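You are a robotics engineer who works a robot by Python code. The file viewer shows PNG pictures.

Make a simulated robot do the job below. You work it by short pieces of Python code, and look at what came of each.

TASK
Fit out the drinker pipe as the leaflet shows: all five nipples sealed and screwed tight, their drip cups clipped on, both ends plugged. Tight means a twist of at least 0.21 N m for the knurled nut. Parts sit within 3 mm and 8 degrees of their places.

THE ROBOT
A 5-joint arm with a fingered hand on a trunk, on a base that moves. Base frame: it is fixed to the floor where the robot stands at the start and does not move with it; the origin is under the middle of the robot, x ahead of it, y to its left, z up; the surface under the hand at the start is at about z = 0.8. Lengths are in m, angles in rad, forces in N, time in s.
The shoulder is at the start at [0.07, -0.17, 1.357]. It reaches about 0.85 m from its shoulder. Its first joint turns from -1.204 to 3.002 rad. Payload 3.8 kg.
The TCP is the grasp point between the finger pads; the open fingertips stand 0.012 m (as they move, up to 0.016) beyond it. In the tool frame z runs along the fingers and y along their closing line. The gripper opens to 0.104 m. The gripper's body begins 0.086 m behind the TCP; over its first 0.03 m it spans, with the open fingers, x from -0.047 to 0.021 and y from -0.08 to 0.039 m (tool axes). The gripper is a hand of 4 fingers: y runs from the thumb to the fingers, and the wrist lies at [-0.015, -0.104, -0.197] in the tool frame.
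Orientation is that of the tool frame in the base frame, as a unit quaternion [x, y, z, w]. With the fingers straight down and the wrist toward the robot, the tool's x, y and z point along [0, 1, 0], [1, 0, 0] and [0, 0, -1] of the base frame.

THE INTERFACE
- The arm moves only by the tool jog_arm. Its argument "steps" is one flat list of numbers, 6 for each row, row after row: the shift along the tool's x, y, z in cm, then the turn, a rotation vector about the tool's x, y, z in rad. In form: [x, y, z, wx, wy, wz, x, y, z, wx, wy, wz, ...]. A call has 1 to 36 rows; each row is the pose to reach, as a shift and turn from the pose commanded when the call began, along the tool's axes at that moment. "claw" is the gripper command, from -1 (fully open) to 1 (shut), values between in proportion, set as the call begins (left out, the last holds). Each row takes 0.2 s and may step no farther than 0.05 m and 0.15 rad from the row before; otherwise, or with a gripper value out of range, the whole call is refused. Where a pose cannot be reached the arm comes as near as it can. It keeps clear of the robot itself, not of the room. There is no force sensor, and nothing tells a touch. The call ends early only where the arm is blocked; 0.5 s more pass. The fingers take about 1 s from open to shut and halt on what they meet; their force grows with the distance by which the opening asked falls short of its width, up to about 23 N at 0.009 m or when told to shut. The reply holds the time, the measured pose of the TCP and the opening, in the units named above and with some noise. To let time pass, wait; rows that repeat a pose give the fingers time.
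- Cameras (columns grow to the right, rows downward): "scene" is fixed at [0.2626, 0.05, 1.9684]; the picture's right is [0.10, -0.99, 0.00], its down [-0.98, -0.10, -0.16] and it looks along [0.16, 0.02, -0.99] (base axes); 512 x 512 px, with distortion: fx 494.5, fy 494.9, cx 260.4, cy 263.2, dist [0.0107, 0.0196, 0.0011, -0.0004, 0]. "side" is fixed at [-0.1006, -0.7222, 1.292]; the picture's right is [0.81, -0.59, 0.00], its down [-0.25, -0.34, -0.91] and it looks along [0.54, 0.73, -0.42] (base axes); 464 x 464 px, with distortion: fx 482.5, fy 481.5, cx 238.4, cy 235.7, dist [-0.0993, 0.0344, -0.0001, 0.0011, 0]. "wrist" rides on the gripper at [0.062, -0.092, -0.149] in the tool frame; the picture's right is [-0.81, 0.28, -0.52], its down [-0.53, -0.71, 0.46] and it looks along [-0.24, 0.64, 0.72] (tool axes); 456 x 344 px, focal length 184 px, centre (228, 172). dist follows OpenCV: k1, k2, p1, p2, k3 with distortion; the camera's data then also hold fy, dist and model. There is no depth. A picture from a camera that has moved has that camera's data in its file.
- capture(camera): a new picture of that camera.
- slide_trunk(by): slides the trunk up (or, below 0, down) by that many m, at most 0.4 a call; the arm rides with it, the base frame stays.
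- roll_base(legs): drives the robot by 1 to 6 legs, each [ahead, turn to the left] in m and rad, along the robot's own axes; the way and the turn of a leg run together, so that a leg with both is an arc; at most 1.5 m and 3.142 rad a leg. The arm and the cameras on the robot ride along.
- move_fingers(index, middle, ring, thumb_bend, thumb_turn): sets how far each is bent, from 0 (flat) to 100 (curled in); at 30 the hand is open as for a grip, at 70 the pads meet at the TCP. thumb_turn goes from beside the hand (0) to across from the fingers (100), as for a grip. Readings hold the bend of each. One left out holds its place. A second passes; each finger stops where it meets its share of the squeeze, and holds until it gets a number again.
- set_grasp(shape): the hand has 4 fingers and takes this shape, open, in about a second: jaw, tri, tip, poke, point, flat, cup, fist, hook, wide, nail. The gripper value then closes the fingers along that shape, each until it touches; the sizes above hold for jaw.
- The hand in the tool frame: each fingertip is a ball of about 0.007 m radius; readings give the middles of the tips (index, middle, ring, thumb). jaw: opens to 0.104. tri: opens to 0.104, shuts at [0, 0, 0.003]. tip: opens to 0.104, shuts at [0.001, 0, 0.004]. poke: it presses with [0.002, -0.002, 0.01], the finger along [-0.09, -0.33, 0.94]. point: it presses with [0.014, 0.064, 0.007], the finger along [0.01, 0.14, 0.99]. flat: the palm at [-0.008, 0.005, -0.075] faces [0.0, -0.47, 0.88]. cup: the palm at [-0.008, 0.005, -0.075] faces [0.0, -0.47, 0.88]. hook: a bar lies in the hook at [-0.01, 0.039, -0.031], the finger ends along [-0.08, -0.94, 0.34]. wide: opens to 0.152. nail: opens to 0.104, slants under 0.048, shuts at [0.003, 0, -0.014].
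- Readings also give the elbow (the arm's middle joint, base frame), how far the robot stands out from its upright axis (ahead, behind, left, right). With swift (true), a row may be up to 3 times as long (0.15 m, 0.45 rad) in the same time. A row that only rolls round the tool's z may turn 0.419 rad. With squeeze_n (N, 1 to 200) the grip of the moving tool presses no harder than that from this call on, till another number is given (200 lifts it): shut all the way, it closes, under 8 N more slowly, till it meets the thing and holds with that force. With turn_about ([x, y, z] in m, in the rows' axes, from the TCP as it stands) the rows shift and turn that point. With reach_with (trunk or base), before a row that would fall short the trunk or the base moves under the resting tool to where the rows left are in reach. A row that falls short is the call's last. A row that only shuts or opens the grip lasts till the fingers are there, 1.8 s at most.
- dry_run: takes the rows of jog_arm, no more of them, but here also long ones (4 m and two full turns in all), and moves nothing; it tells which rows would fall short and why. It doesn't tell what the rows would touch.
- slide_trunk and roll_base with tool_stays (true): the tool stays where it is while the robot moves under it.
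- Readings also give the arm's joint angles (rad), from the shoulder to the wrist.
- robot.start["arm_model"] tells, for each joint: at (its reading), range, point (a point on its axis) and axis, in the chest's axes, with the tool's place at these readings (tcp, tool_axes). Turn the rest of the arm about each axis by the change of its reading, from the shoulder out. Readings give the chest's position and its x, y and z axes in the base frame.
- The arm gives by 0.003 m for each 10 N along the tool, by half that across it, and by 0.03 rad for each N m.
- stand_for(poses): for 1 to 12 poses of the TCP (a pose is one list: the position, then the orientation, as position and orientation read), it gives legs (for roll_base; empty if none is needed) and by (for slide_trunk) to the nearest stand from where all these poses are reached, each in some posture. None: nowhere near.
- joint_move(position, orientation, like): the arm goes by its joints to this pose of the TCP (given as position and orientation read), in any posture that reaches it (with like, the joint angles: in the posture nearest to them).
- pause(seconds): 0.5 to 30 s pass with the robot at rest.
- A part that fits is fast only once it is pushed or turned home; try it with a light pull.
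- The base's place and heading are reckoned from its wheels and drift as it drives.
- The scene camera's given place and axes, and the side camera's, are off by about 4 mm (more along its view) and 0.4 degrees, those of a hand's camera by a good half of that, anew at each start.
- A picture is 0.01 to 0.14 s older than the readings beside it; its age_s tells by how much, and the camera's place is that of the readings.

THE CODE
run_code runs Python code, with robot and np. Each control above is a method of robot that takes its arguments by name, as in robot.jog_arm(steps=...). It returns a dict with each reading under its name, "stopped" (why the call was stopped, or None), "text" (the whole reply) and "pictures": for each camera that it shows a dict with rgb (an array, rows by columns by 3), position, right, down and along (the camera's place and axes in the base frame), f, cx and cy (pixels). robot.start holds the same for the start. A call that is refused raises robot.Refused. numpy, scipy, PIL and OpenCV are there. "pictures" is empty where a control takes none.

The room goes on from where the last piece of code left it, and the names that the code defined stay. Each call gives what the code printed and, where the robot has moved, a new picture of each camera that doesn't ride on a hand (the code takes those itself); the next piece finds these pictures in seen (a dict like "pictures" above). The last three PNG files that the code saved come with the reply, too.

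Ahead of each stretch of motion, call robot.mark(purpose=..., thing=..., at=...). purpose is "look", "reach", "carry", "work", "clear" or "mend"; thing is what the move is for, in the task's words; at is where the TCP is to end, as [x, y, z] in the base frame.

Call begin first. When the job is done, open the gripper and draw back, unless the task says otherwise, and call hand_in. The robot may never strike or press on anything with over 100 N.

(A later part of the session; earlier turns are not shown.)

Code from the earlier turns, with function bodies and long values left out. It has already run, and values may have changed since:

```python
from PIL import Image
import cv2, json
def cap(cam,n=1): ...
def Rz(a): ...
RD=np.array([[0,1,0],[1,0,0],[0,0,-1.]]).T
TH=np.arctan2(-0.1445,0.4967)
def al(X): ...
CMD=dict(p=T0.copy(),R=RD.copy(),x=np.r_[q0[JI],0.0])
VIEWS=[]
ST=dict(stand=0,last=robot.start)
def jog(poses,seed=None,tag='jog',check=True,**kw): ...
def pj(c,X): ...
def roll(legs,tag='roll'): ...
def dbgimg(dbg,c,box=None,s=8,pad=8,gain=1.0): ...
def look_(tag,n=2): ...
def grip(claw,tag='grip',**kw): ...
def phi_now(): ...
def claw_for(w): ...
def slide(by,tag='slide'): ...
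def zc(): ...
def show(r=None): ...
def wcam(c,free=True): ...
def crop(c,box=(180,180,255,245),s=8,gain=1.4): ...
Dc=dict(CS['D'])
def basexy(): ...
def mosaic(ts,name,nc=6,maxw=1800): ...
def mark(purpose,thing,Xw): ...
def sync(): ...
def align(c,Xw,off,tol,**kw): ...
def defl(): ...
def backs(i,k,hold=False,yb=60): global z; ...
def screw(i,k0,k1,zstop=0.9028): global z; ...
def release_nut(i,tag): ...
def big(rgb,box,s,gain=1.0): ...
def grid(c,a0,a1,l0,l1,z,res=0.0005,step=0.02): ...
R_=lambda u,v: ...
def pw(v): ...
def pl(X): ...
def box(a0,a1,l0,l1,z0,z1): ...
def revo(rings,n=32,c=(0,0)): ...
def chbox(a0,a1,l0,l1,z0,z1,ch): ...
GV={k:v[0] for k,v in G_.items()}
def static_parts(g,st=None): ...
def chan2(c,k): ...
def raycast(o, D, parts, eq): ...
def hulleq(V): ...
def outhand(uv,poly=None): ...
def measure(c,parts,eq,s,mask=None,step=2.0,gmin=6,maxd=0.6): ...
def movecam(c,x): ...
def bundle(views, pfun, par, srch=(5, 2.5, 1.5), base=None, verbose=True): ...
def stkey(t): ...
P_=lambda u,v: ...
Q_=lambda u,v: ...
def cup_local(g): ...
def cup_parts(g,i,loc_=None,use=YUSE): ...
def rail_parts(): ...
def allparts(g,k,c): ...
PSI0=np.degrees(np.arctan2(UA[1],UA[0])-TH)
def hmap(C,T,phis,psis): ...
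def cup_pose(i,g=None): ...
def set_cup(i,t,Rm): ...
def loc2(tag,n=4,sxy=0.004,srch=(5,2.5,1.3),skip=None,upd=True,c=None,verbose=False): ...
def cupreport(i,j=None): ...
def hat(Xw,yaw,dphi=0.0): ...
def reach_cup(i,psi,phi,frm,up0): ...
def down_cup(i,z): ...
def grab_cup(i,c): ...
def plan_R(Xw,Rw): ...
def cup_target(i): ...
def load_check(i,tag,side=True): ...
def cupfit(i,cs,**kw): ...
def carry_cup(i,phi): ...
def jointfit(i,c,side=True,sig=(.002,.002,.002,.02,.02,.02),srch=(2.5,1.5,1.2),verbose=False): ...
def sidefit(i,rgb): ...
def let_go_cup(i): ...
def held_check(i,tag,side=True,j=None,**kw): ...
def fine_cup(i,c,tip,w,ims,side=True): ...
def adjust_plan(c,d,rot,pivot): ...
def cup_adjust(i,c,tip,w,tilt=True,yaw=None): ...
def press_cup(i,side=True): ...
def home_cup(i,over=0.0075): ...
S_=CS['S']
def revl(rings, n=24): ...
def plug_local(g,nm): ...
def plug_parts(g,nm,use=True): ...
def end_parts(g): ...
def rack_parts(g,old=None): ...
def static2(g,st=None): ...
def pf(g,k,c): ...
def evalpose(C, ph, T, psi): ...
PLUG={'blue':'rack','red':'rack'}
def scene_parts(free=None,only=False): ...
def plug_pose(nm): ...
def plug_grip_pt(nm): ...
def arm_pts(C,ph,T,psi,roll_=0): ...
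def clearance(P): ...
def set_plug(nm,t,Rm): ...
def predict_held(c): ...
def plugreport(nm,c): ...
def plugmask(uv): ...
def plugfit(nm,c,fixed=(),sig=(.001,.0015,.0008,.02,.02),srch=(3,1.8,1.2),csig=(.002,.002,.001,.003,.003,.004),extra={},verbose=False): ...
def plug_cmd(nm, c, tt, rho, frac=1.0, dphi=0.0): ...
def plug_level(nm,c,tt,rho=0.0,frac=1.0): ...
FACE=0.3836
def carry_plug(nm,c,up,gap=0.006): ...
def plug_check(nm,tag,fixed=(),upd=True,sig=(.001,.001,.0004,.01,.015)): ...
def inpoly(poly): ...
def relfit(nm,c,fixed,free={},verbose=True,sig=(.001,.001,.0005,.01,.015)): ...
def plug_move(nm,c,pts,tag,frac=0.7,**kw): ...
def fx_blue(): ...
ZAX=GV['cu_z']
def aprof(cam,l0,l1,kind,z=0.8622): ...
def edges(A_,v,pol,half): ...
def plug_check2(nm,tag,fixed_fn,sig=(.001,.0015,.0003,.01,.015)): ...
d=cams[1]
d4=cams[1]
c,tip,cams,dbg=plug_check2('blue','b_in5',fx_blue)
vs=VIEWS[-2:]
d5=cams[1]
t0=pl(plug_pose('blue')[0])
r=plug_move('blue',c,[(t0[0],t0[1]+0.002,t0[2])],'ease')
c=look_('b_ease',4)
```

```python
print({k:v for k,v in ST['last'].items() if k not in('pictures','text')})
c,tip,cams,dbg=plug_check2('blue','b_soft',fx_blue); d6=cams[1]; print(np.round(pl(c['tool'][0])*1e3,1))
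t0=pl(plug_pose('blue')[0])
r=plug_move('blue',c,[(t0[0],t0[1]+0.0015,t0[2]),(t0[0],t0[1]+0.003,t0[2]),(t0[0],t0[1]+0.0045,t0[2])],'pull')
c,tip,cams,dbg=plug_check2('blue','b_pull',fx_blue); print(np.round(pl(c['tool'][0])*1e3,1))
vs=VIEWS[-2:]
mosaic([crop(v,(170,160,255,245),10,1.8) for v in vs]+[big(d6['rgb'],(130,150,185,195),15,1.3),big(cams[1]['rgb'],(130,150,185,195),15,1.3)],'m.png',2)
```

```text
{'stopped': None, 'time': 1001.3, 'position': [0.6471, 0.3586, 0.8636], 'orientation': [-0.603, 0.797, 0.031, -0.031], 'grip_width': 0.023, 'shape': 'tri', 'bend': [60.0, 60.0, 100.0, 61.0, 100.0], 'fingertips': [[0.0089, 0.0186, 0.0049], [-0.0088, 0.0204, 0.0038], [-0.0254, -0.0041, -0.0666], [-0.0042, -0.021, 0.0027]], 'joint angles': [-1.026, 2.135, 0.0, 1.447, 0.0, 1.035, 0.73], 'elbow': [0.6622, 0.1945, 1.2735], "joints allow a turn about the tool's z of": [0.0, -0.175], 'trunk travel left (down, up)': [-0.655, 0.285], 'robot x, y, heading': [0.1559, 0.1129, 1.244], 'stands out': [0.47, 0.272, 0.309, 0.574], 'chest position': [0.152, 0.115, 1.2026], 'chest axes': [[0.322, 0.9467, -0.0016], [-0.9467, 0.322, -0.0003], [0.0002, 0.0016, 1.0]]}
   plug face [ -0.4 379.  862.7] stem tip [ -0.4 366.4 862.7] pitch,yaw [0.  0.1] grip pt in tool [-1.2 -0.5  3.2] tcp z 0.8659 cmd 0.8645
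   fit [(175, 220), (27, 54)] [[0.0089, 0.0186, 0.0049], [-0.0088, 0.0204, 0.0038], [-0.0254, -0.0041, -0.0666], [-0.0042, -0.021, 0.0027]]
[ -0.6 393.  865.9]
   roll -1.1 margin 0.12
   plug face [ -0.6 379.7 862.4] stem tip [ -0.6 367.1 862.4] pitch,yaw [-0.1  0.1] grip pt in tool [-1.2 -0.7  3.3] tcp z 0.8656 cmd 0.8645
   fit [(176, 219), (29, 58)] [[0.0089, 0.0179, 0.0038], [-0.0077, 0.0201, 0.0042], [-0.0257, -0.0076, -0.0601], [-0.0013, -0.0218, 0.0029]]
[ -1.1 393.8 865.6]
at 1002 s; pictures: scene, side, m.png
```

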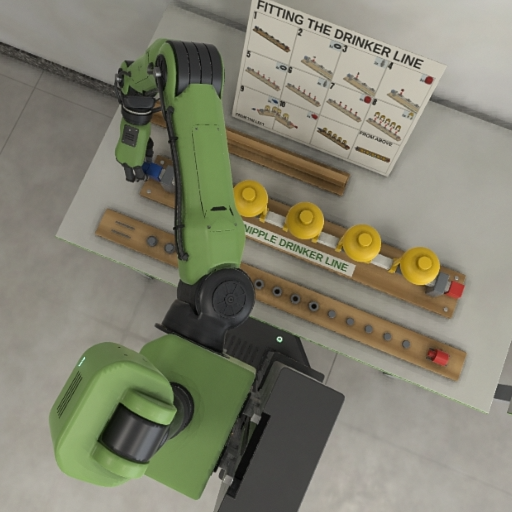

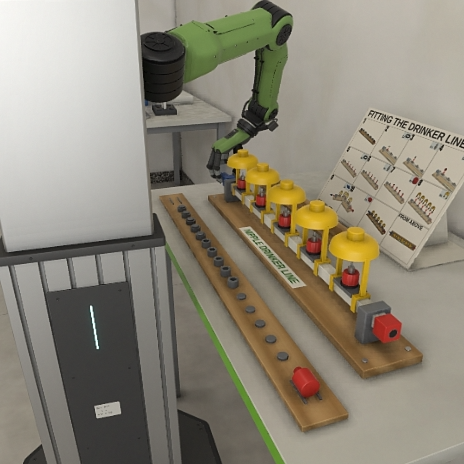

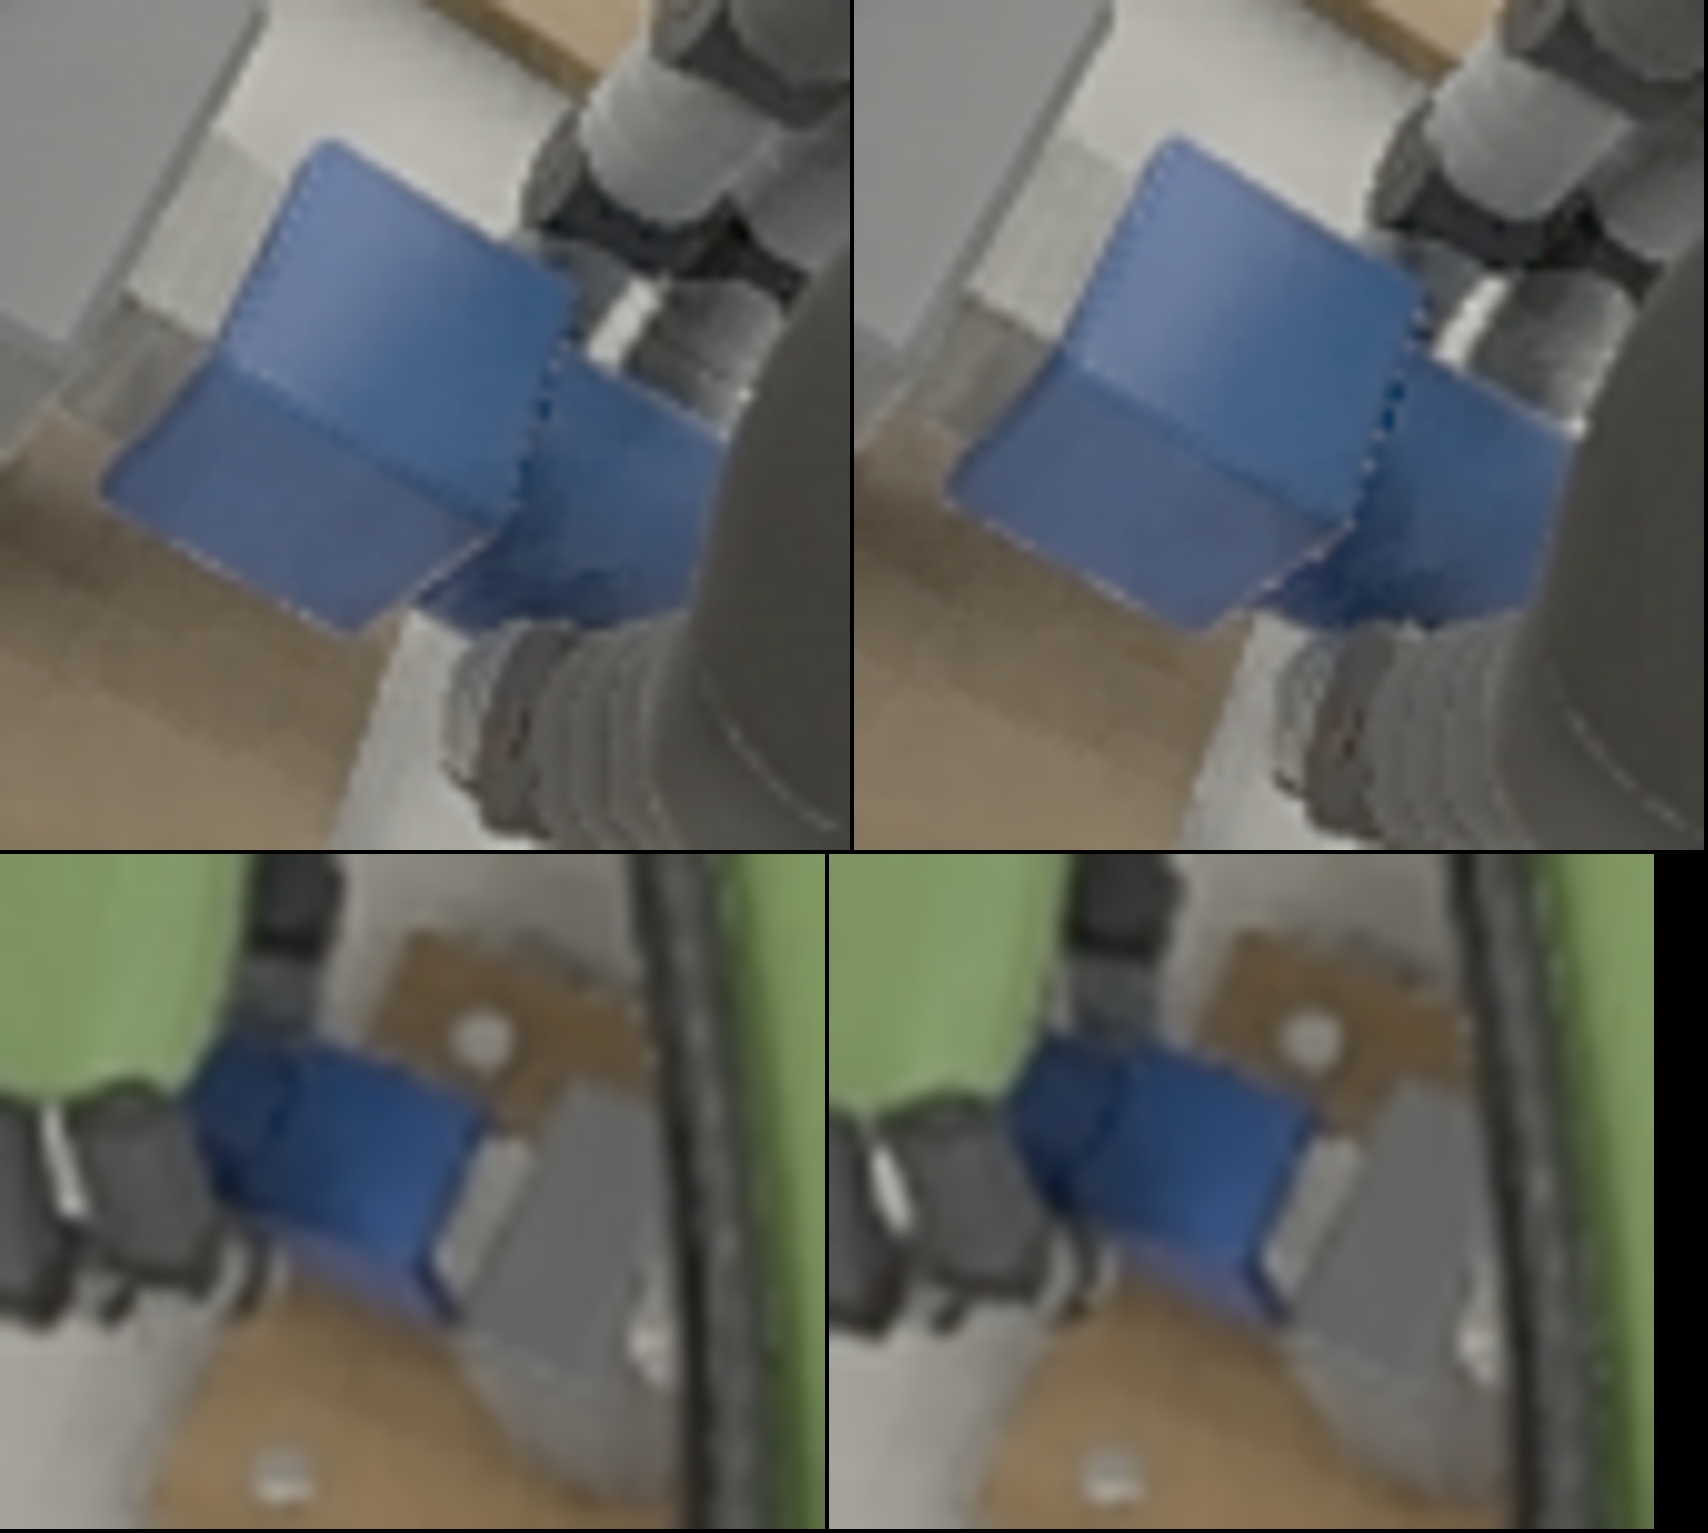

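```python
d7=cams[1]
t0=pl(plug_pose('blue')[0]); print(np.round(pl(wcam(VIEWS[-1])['tool'][0])*1e3,1))
r=plug_move('blue',c,[(t0[0],t0[1]+0.0018,t0[2]),(t0[0],t0[1]+0.0035,t0[2])],'pull')
c,tip,cams,dbg=plug_check2('blue','b_pull2',fx_blue); print(np.round(pl(c['tool'][0])*1e3,1),np.round(pl(wcam(VIEWS[-1])['tool'][0])*1e3,1))
vs=VIEWS[-2:]
mosaic([crop(v,(170,160,255,245),10,1.8) for v in vs]+[big(d7['rgb'],(130,150,185,195),15,1.3),big(cams[1]['rgb'],(130,150,185,195),15,1.3)],'m.png',2)
```

```text
[ -2.  393.7 864.4]
   roll -0.8 margin 0.12
   plug face [ -0.2 383.5 862.4] stem tip [ -0.1 370.9 862.5] pitch,yaw [-0.4  0.5] grip pt in tool [-1.2 -0.2  3.3] tcp z 0.8656 cmd 0.8645
   fit [(192, 231), (31, 58)] [[0.0099, 0.0168, 0.0046], [-0.0092, 0.0206, 0.0041], [-0.0251, -0.0055, -0.0595], [-0.0013, -0.0221, 0.0034]]
[ -0.4 397.5 865.6] [  0.2 397.9 864.3]
at 1003 s; pictures: scene, side, m.png
```

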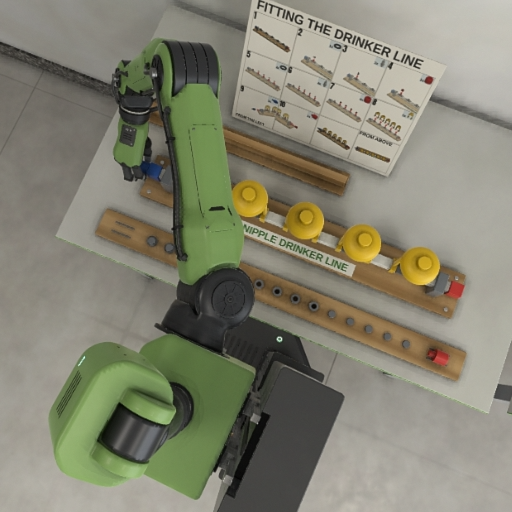

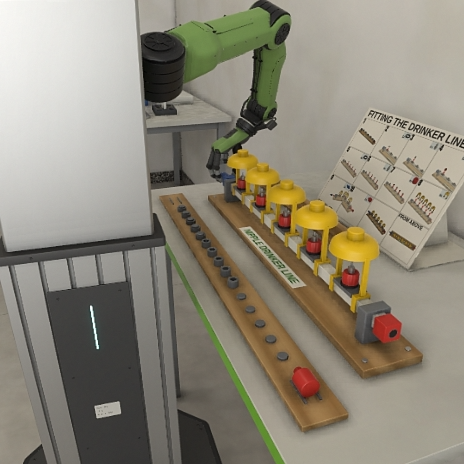

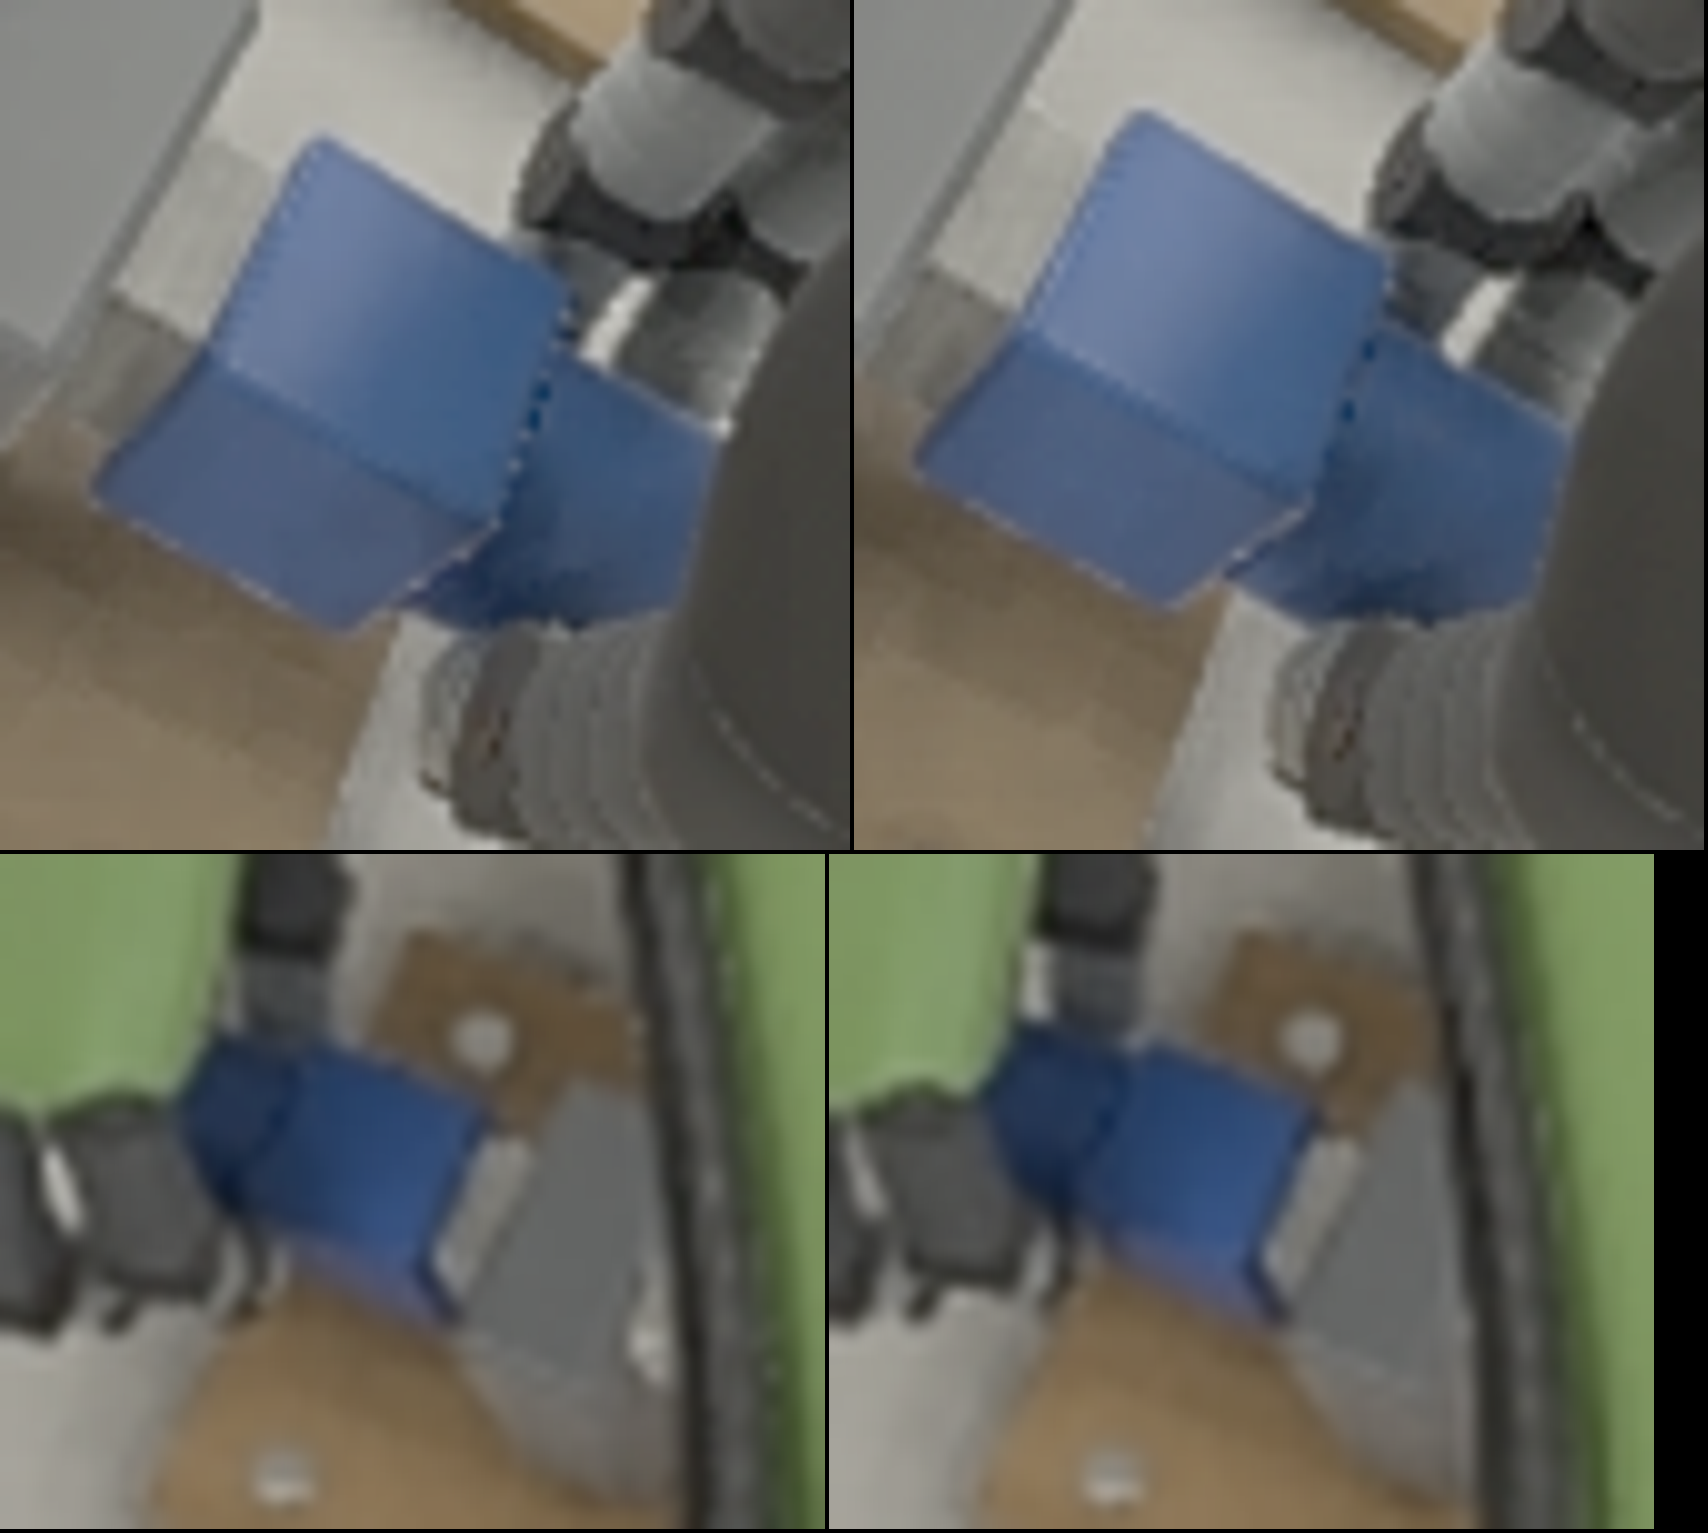

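```python
from scipy.ndimage import map_coordinates
d8=cams[1]
def seam(dd,sg=1,ch=2):
    ls=np.arange(-0.008,0.0081,0.001); out=[]
    for l_ in ls:
        P=pw(np.array([[a_,sg*(FACE+l_),ZAX+0.0140] for a_ in np.linspace(-0.005,0.005,9)])); uv=pj(dd,P)
        out.append(map_coordinates(dd['rgb'][...,ch].astype(float),[uv[:,1],uv[:,0]],order=3).mean())
    return np.array(out)
for n_,dd in (('in3',d),('in4',d4),('in5',d5),('soft',d6),('pull',d7),('pull2',d8)):
    q=dict(d8); q['rgb']=dd['rgb']; print(n_.ljust(6),np.round(seam(q)).astype(int))
```

```text
in3    [80 78 76 75 73 71 66 58 50 48 53 59 61 60 60 59 59]
in4    [79 77 76 74 73 71 67 61 56 56 58 59 58 57 56 56 56]
in5    [73 71 69 68 66 64 61 56 53 54 56 57 57 56 55 55 55]
soft   [73 71 69 68 66 65 61 57 54 54 56 57 57 56 55 54 54]
pull   [74 72 71 69 67 65 61 56 53 52 54 55 56 55 55 55 55]
pull2  [82 80 78 77 75 73 69 64 59 59 61 62 62 61 60 60 60]
at 1003 s; pictures: none, as the robot has not moved
```

```python
print(PSI0,TH,RD,phi_now(),basexy(),zc(),CMD['p'],CMD['x'],{k:round(v,4) for k,v in GV.items() if k.startswith(('red','cur','cub','cu_'))})
```

```text
-0.11878180993954447 -0.283105910002082 [[ 0.  1.  0.]
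 [ 1.  0.  0.]
 [ 0.  0. -1.]] 1.5170973550040527 [0.1544 0.1146 0.    ] 0.8645061315308314 [ 0.3976 -0.3911 -0.3386] [-1.0313  2.1637  1.4457  1.0093  0.7474  0.3386] {'red_a': np.float64(-0.1502), 'red_l': np.float64(-0.3854), 'red_z': 0.827, 'red_rx': 0, 'red_rz': np.float64(-0.0085), 'cu_h': np.float64(0.0146), 'cu_z': np.float64(0.8622), 'cub_l0': np.float64(0.3543), 'cub_l1': 0.3836, 'cur_l0': np.float64(0.3543), 'cur_l1': 0.3836}
at 1003 s; pictures: none, as the robot has not moved
```

```python
C=al(basexy())[:2]; print('C',C,np.degrees(phi_now()))
gp=plug_grip_pt('red'); Tp=np.r_[al(gp)[:2],0.83]; Ti=np.r_[al(pw([0,-(FACE+0.0157),0]))[:2],0.865]; Tf=np.r_[al(pw([0,-(FACE+0.0157+0.0186),0]))[:2],0.865]
print(Tp,Tf,Ti)
for psi in (0,180):
  for ph in range(-60,61,10):
    h,m,gl,gr=evalpose(C,ph,[Tp,Tf,Ti],psi+PSI0)
    if m.min()>0:
        P,zc_,m_=arm_pts(C,ph,Ti,psi+PSI0)
        print(psi,ph,'h',np.round(h,3),'m',np.round(m,2),'dh/dl',np.round(gl,2),'mm/deg',np.round(gr*1e3,1),'deg/mm',np.round(gl[2]/gr[2]/1e3,2),'clr',clearance(P),'chest',round(zc_,3))
```

```text
C [0.1162 0.1532] 86.92327555219258
[ 0.372  -0.2705  0.83  ] [ 0.5222 -0.288   0.865 ] [ 0.5223 -0.2694  0.865 ]
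0 -20 h [0.375 0.22  0.211] m [0.26 0.06 0.02] dh/dl [-0.41 -0.39 -0.59] mm/deg [0.7 4.4 4.4] deg/mm -0.13 clr [0.376 0.184 0.151 0.103] chest 1.076
0 -10 h [0.45  0.338 0.334] m [0.21 0.28 0.29] dh/dl [-0.35 -0.2  -0.27] mm/deg [-1.7  2.9  3.1] deg/mm -0.09 clr [0.402 0.185 0.151 0.103] chest 1.199
0 0 h [0.527 0.412 0.407] m [0.23 0.23 0.23] dh/dl [-0.16 -0.2  -0.28] mm/deg [-4.6  0.8  1.1] deg/mm -0.26 clr [0.419 0.185 0.151 0.103] chest 1.272
0 10 h [0.612 0.48  0.477] m [0.32 0.24 0.24] dh/dl [ 0.18 -0.15 -0.24] mm/deg [-7.8 -2.3 -2.3] deg/mm 0.1 clr [0.434 0.185 0.151 0.103] chest 1.342
0 20 h [0.701 0.556 0.556] m [0.53 0.31 0.32] dh/dl [ 0.66  0.06 -0.01] mm/deg [-8.1 -6.5 -7.2] deg/mm 0.0 clr [0.437 0.185 0.151 0.103] chest 1.421
0 30 h [0.73  0.635 0.644] m [0.05 0.47 0.49] dh/dl [0.54 0.5  0.49] mm/deg [  3.5  -9.5 -10.9] deg/mm -0.05 clr [0.411 0.185 0.151 0.103] chest 1.509
at 1003 s; pictures: none, as the robot has not moved
```

```python
def ray_(cm,uv):
    K=np.array([[cm['f'],0,cm['cx']],[0,cm.get('fy',cm['f']),cm['cy']],[0,0,1]]); x=cv2.undistortPoints(np.array([[uv]],float),K,np.array(cm.get('dist',[0]*5),float))[0,0]
    return np.array(cm['position']),x[0]*np.array(cm['right'])+x[1]*np.array(cm['down'])+np.array(cm['along'])
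sc,sd_=seen['scene'],seen['side']
def onz(cm,uv,z): o,v=ray_(cm,uv); return al(o+v*(z-o[2])/v[2])
bl,br=onz(sc,(233,113),0.8),onz(sc,(388,176),0.8); print(bl,br,onz(sd_,(409,269),0.8))
o,v=ray_(sd_,(369,108)); A0,A1=np.array(al(o)),np.array(al(o+v)); s=(bl[1]-A0[1])/(A1[1]-A0[1]); print('top left',A0+(A1-A0)*s)
o,v=ray_(sc,(444,68)); A0,A1=np.array(al(o)),np.array(al(o+v)); s=(br[1]-A0[1])/(A1[1]-A0[1]); print('top right',A0+(A1-A0)*s)
P,_,_=arm_pts(C,87,[*al(pw([0,0.3975,0]))[:2],1.04],180); print(np.round(P,3)); print(np.round(np.hypot(P[:,0]-C[0],P[:,1]-C[1])+C[0],3))
```

```text
[0.7473 0.4027 0.8   ] [ 0.7382 -0.0151  0.8   ] [ 0.7471 -0.0137  0.8   ]
top left [0.8938 0.4027 1.0574]
top right [ 0.8952 -0.0151  1.037 ]
[[0.22  0.218 1.399]
 [0.289 0.214 1.399]
 [0.577 0.383 1.468]
 [0.628 0.542 1.237]
 [0.595 0.542 1.193]
 [0.615 0.466 1.189]
 [0.524 0.527 1.04 ]]
[0.238 0.299 0.631 0.76  0.733 0.705 0.67 ]
at 1003 s; pictures: none, as the robot has not moved
```

```python
p=c['tool'][0]; mark('clear','blue plug',p+[0,0,0.17])
grip(claw_for(0.048),'open',squeeze_n=20); PLUG['blue']='on'
GV.update(blue_a=0.0,blue_l=FACE,blue_z=ZAX,blue_rx=0.0,blue_rz=0.0)
c_open=look_('b_open',8); print(ST['last']['fingertips'])
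slide(0.17); c=loc2('b_up',10); show()
dS=dict(S_); dS['rgb']=cap('scene',16)['rgb']
mosaic([crop(c_open,(160,140,270,250),7,1.5),big(c['rgb'],(150,100,260,210),7,1.3),big(dS['rgb'],(115,140,185,200),12,1.3)],'m.png',2)
```

```text
[[0.0096, 0.031, 0.0041], [-0.0094, 0.0311, 0.0039], [-0.0253, -0.0064, -0.0562], [-0.0003, -0.0321, 0.0032]]
   WEAK LOC 239 350
t 1007.0 table [0.5239 0.5278 1.0328] zc 1.0326 dz 0.2 yaw_t 179.9 rad [0.006 0.003 0.002] w 0.0479 bend [51.0, 51.0, 95.0, 52.0, 100.0]
at 1007 s; pictures: scene, side, m.png
```

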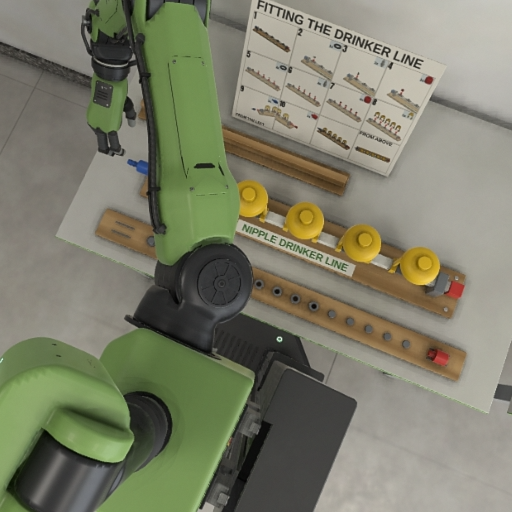

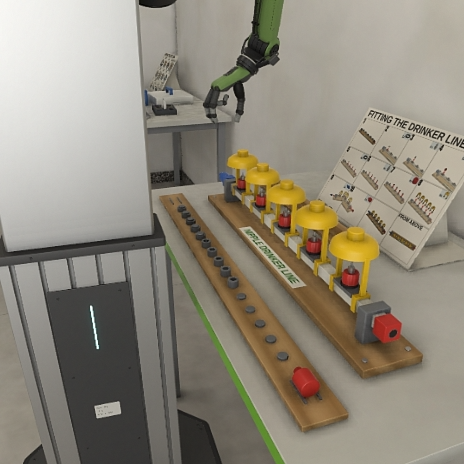

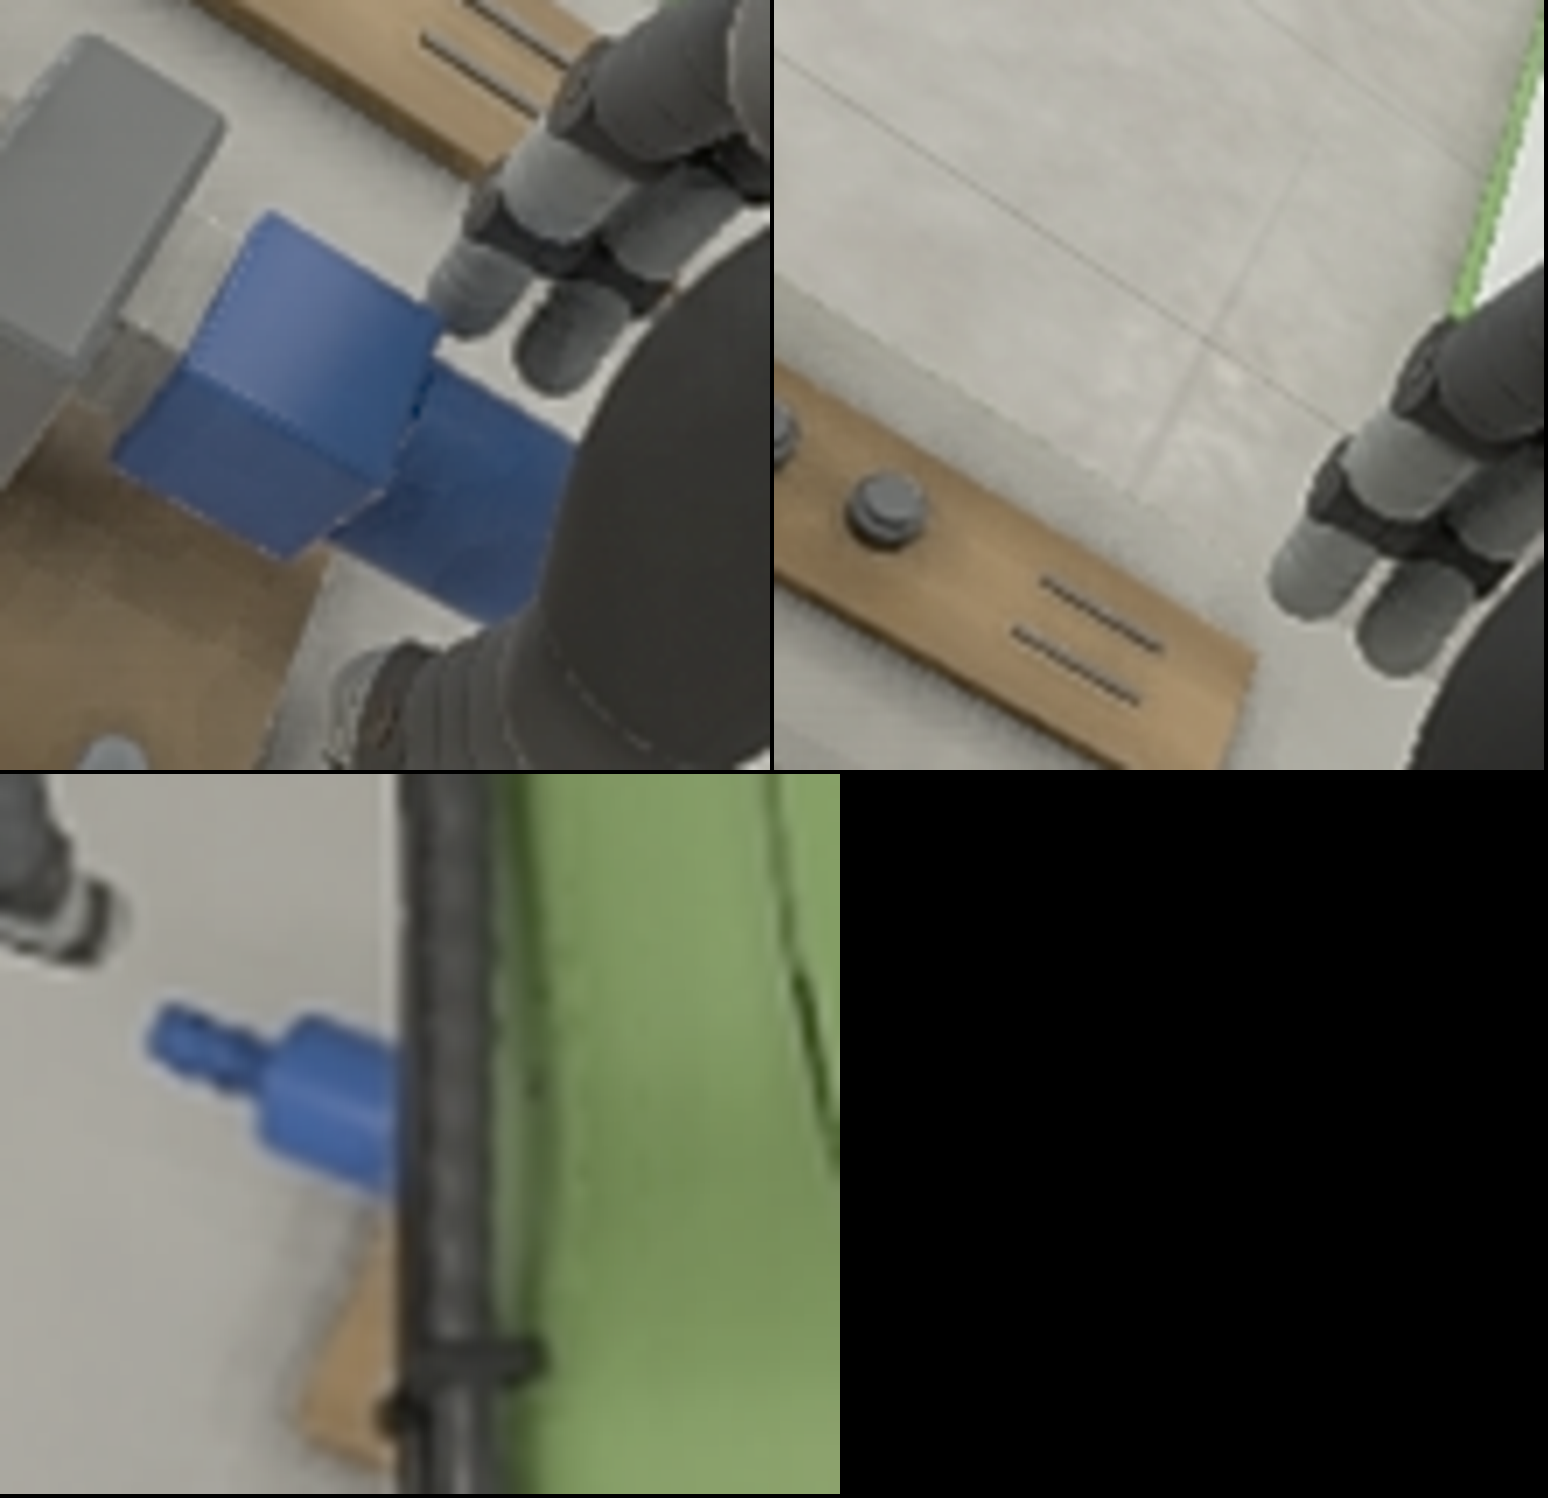

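```python
gp=plug_grip_pt('red'); mark('reach','red plug',gp+[0,0,0.003])
r=roll([(0,np.radians(-10)-phi_now())]); print(r['stopped'],np.degrees(phi_now()),al(basexy()))
c=loc2('turned red',6,sxy=0.008,srch=(9,5,2.5,1.3)); show(); print(np.degrees(phi_now()),al(basexy()))
Rw=Rz(TH+np.radians(PSI0))@RD; GRIP_R=np.array([0.0005,-0.0008,0.003])
sync(); o,sd,P=plan_R(gp-Rw@GRIP_R,Rw); print(np.round(P,3))
Image.fromarray(dbgimg(c['dbg'],c,box=(0,0,456,344),s=3)).save('m.png')
```

```text
None -11.066565615719357 [0.1156 0.1523 0.    ]
t 1011.4 table [ 0.4353 -0.3012  1.0322] zc 1.0336 dz -1.4 yaw_t 82.6 rad [ 0.006 -0.002  0.002] w 0.0479 bend [51.0, 51.0, 95.0, 52.0, 100.0]
-10.341880554177589 [0.1188 0.1551 0.    ]
[[ 0.433 -0.301  1.029]
 [ 0.43  -0.299  1.021]
 [ 0.426 -0.297  1.011]
 [ 0.421 -0.295  0.999]
 [ 0.416 -0.292  0.986]
 [ 0.41  -0.289  0.973]
 [ 0.404 -0.287  0.961]
 [ 0.399 -0.284  0.951]
 [ 0.393 -0.281  0.942]
 [ 0.388 -0.278  0.935]
 [ 0.383 -0.276  0.93 ]
 [ 0.379 -0.274  0.928]
 [ 0.375 -0.272  0.926]
 [ 0.373 -0.271  0.925]]
at 1011 s; pictures: scene, side, m.png
```

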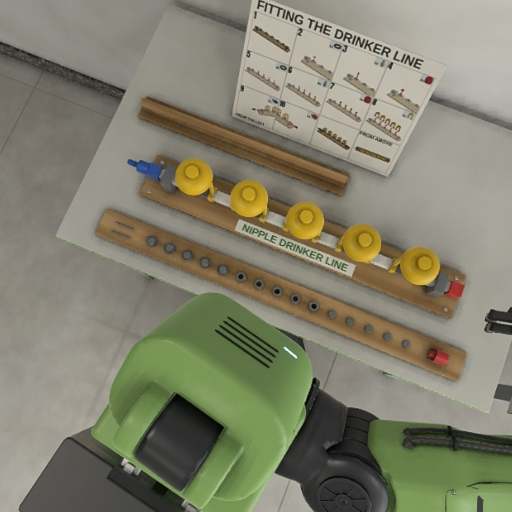

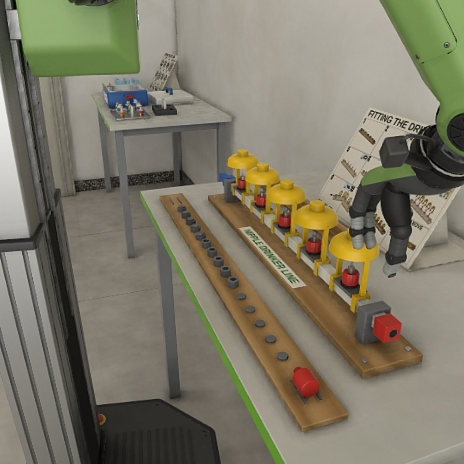

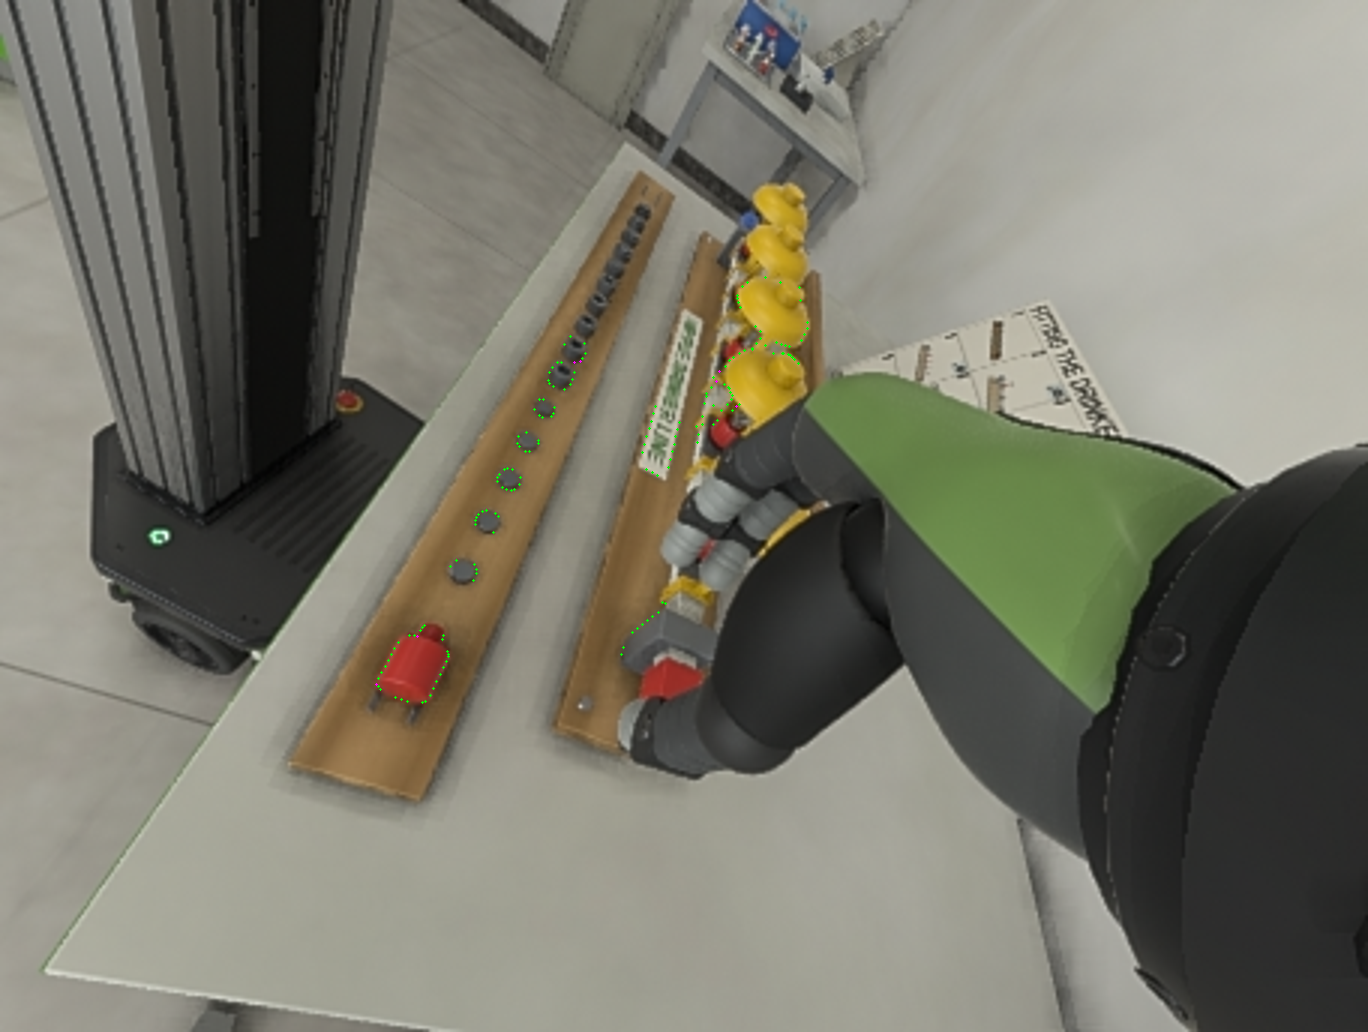

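```python
dS=dict(S_); dS['rgb']=cap('scene',24)['rgb']; dD=dict(Dc); dD['rgb']=cap('side',16)['rgb']
jog(o,sd,'goto',claw=claw_for(0.046))
c=loc2('over red',8); show()
cams,dbg=plugfit('red',c,sig=(.001,.0015,.0004,.005,.02)); c=cams[0]; plugreport('red',c)
# blue plug from the overhead camera, camera offset tied by the cube
Pb=[(n,V_,cl,u if n=='cubeblue' else None) for n,V_,cl,u in end_parts(GV)]
g,cb,db=bundle([dict(cam=dS,step=0.7,sig=np.array([.001,.001,.0003,.0002,.0002,.0002]),ss=0.7)],lambda g,k,cc:Pb+plug_parts(g,'blue'),{'blue_l':(FACE,.003),'blue_rz':(0,.03)},srch=(3,1.8,1.2))
mosaic([dbgimg(dbg[0],c,box=(150,160,260,260),s=7,gain=1.3),dbgimg(db[0],cb[0],box=(120,150,185,195),s=13)],'m.png',2)
```

```text
t 1014.5 table [ 0.374  -0.27    0.9248] zc 0.9250 dz -0.2 yaw_t -0.1 rad [ 0.003 -0.004 -0.008] w 0.0459 bend [52.0, 52.0, 95.0, 53.0, 100.0]
   plug face [-149.7 -385.3  826.7] stem tip [-149.7 -372.7  826.7] pitch,yaw [0.  0.1] grip pt in tool [-0.4 -2.  98.1] tcp z 0.9249 cmd 0.9250
  fixed [ 0.4  0.1  0.   0.  -0.  -0. ] n 67 / 69 med 0.14
blue_l 383.0±0.9  blue_rz -5.0±15.3
at 1014 s; pictures: scene, side, m.png
```

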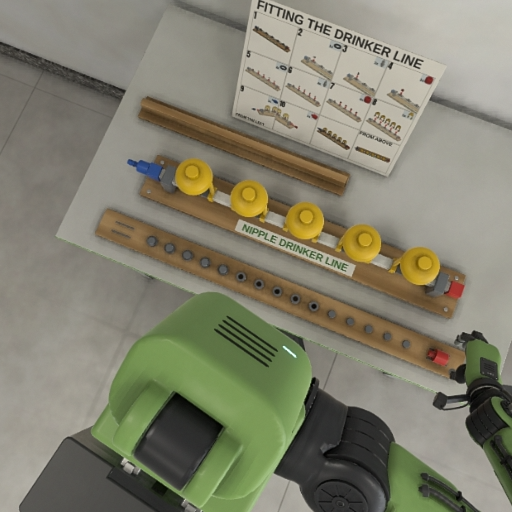

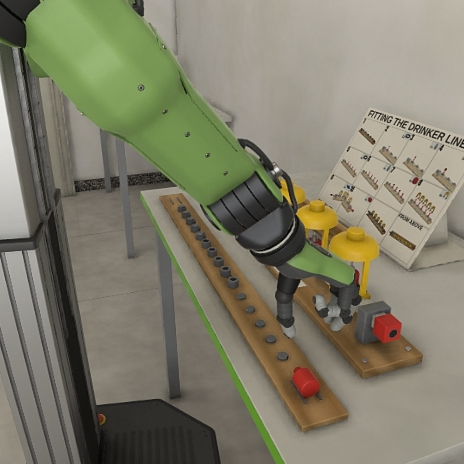

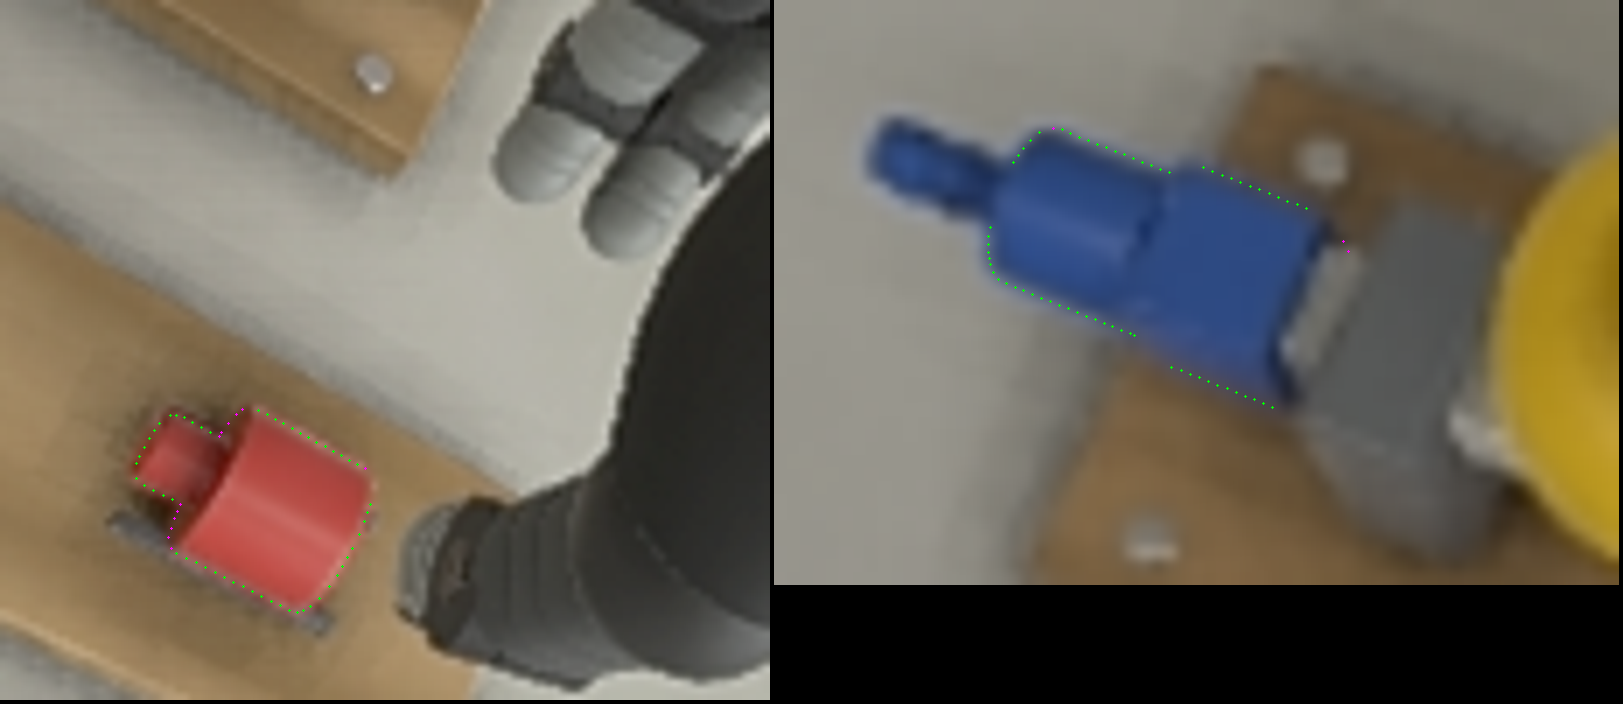

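```python
gp=plug_grip_pt('red')
z,moved=align(c,gp,GRIP_R,0.0009)
slide(0.8298-z)
c=loc2('red down',8); cams,dbg=plugfit('red',c,sig=(.0007,.001,.0004,.005,.015)); c=cams[0]; plugreport('red',c); show()
dD=dict(Dc); dD['rgb']=cap('side',12)['rgb']
mosaic([dbgimg(dbg[0],c,box=(170,140,280,250),s=7,gain=1.3),big(dD['rgb'],(260,330,350,420),8,1.3)],'m.png',2)
```

```text
off 1.1 mm [-0.9 -1.2 95.1]
   plug face [-149.8 -384.9  826.5] stem tip [-149.6 -372.4  826.5] pitch,yaw [ 0.1 -0.9] grip pt in tool [ 0.2 -0.8  3.6] tcp z 0.8301 cmd 0.8304
t 1016.6 table [ 0.373  -0.2703  0.8302] zc 0.8304 dz -0.2 yaw_t 0.1 rad [ 0.002 -0.003 -0.006] w 0.0459 bend [52.0, 52.0, 95.0, 53.0, 100.0]
at 1017 s; pictures: scene, side, m.png
```

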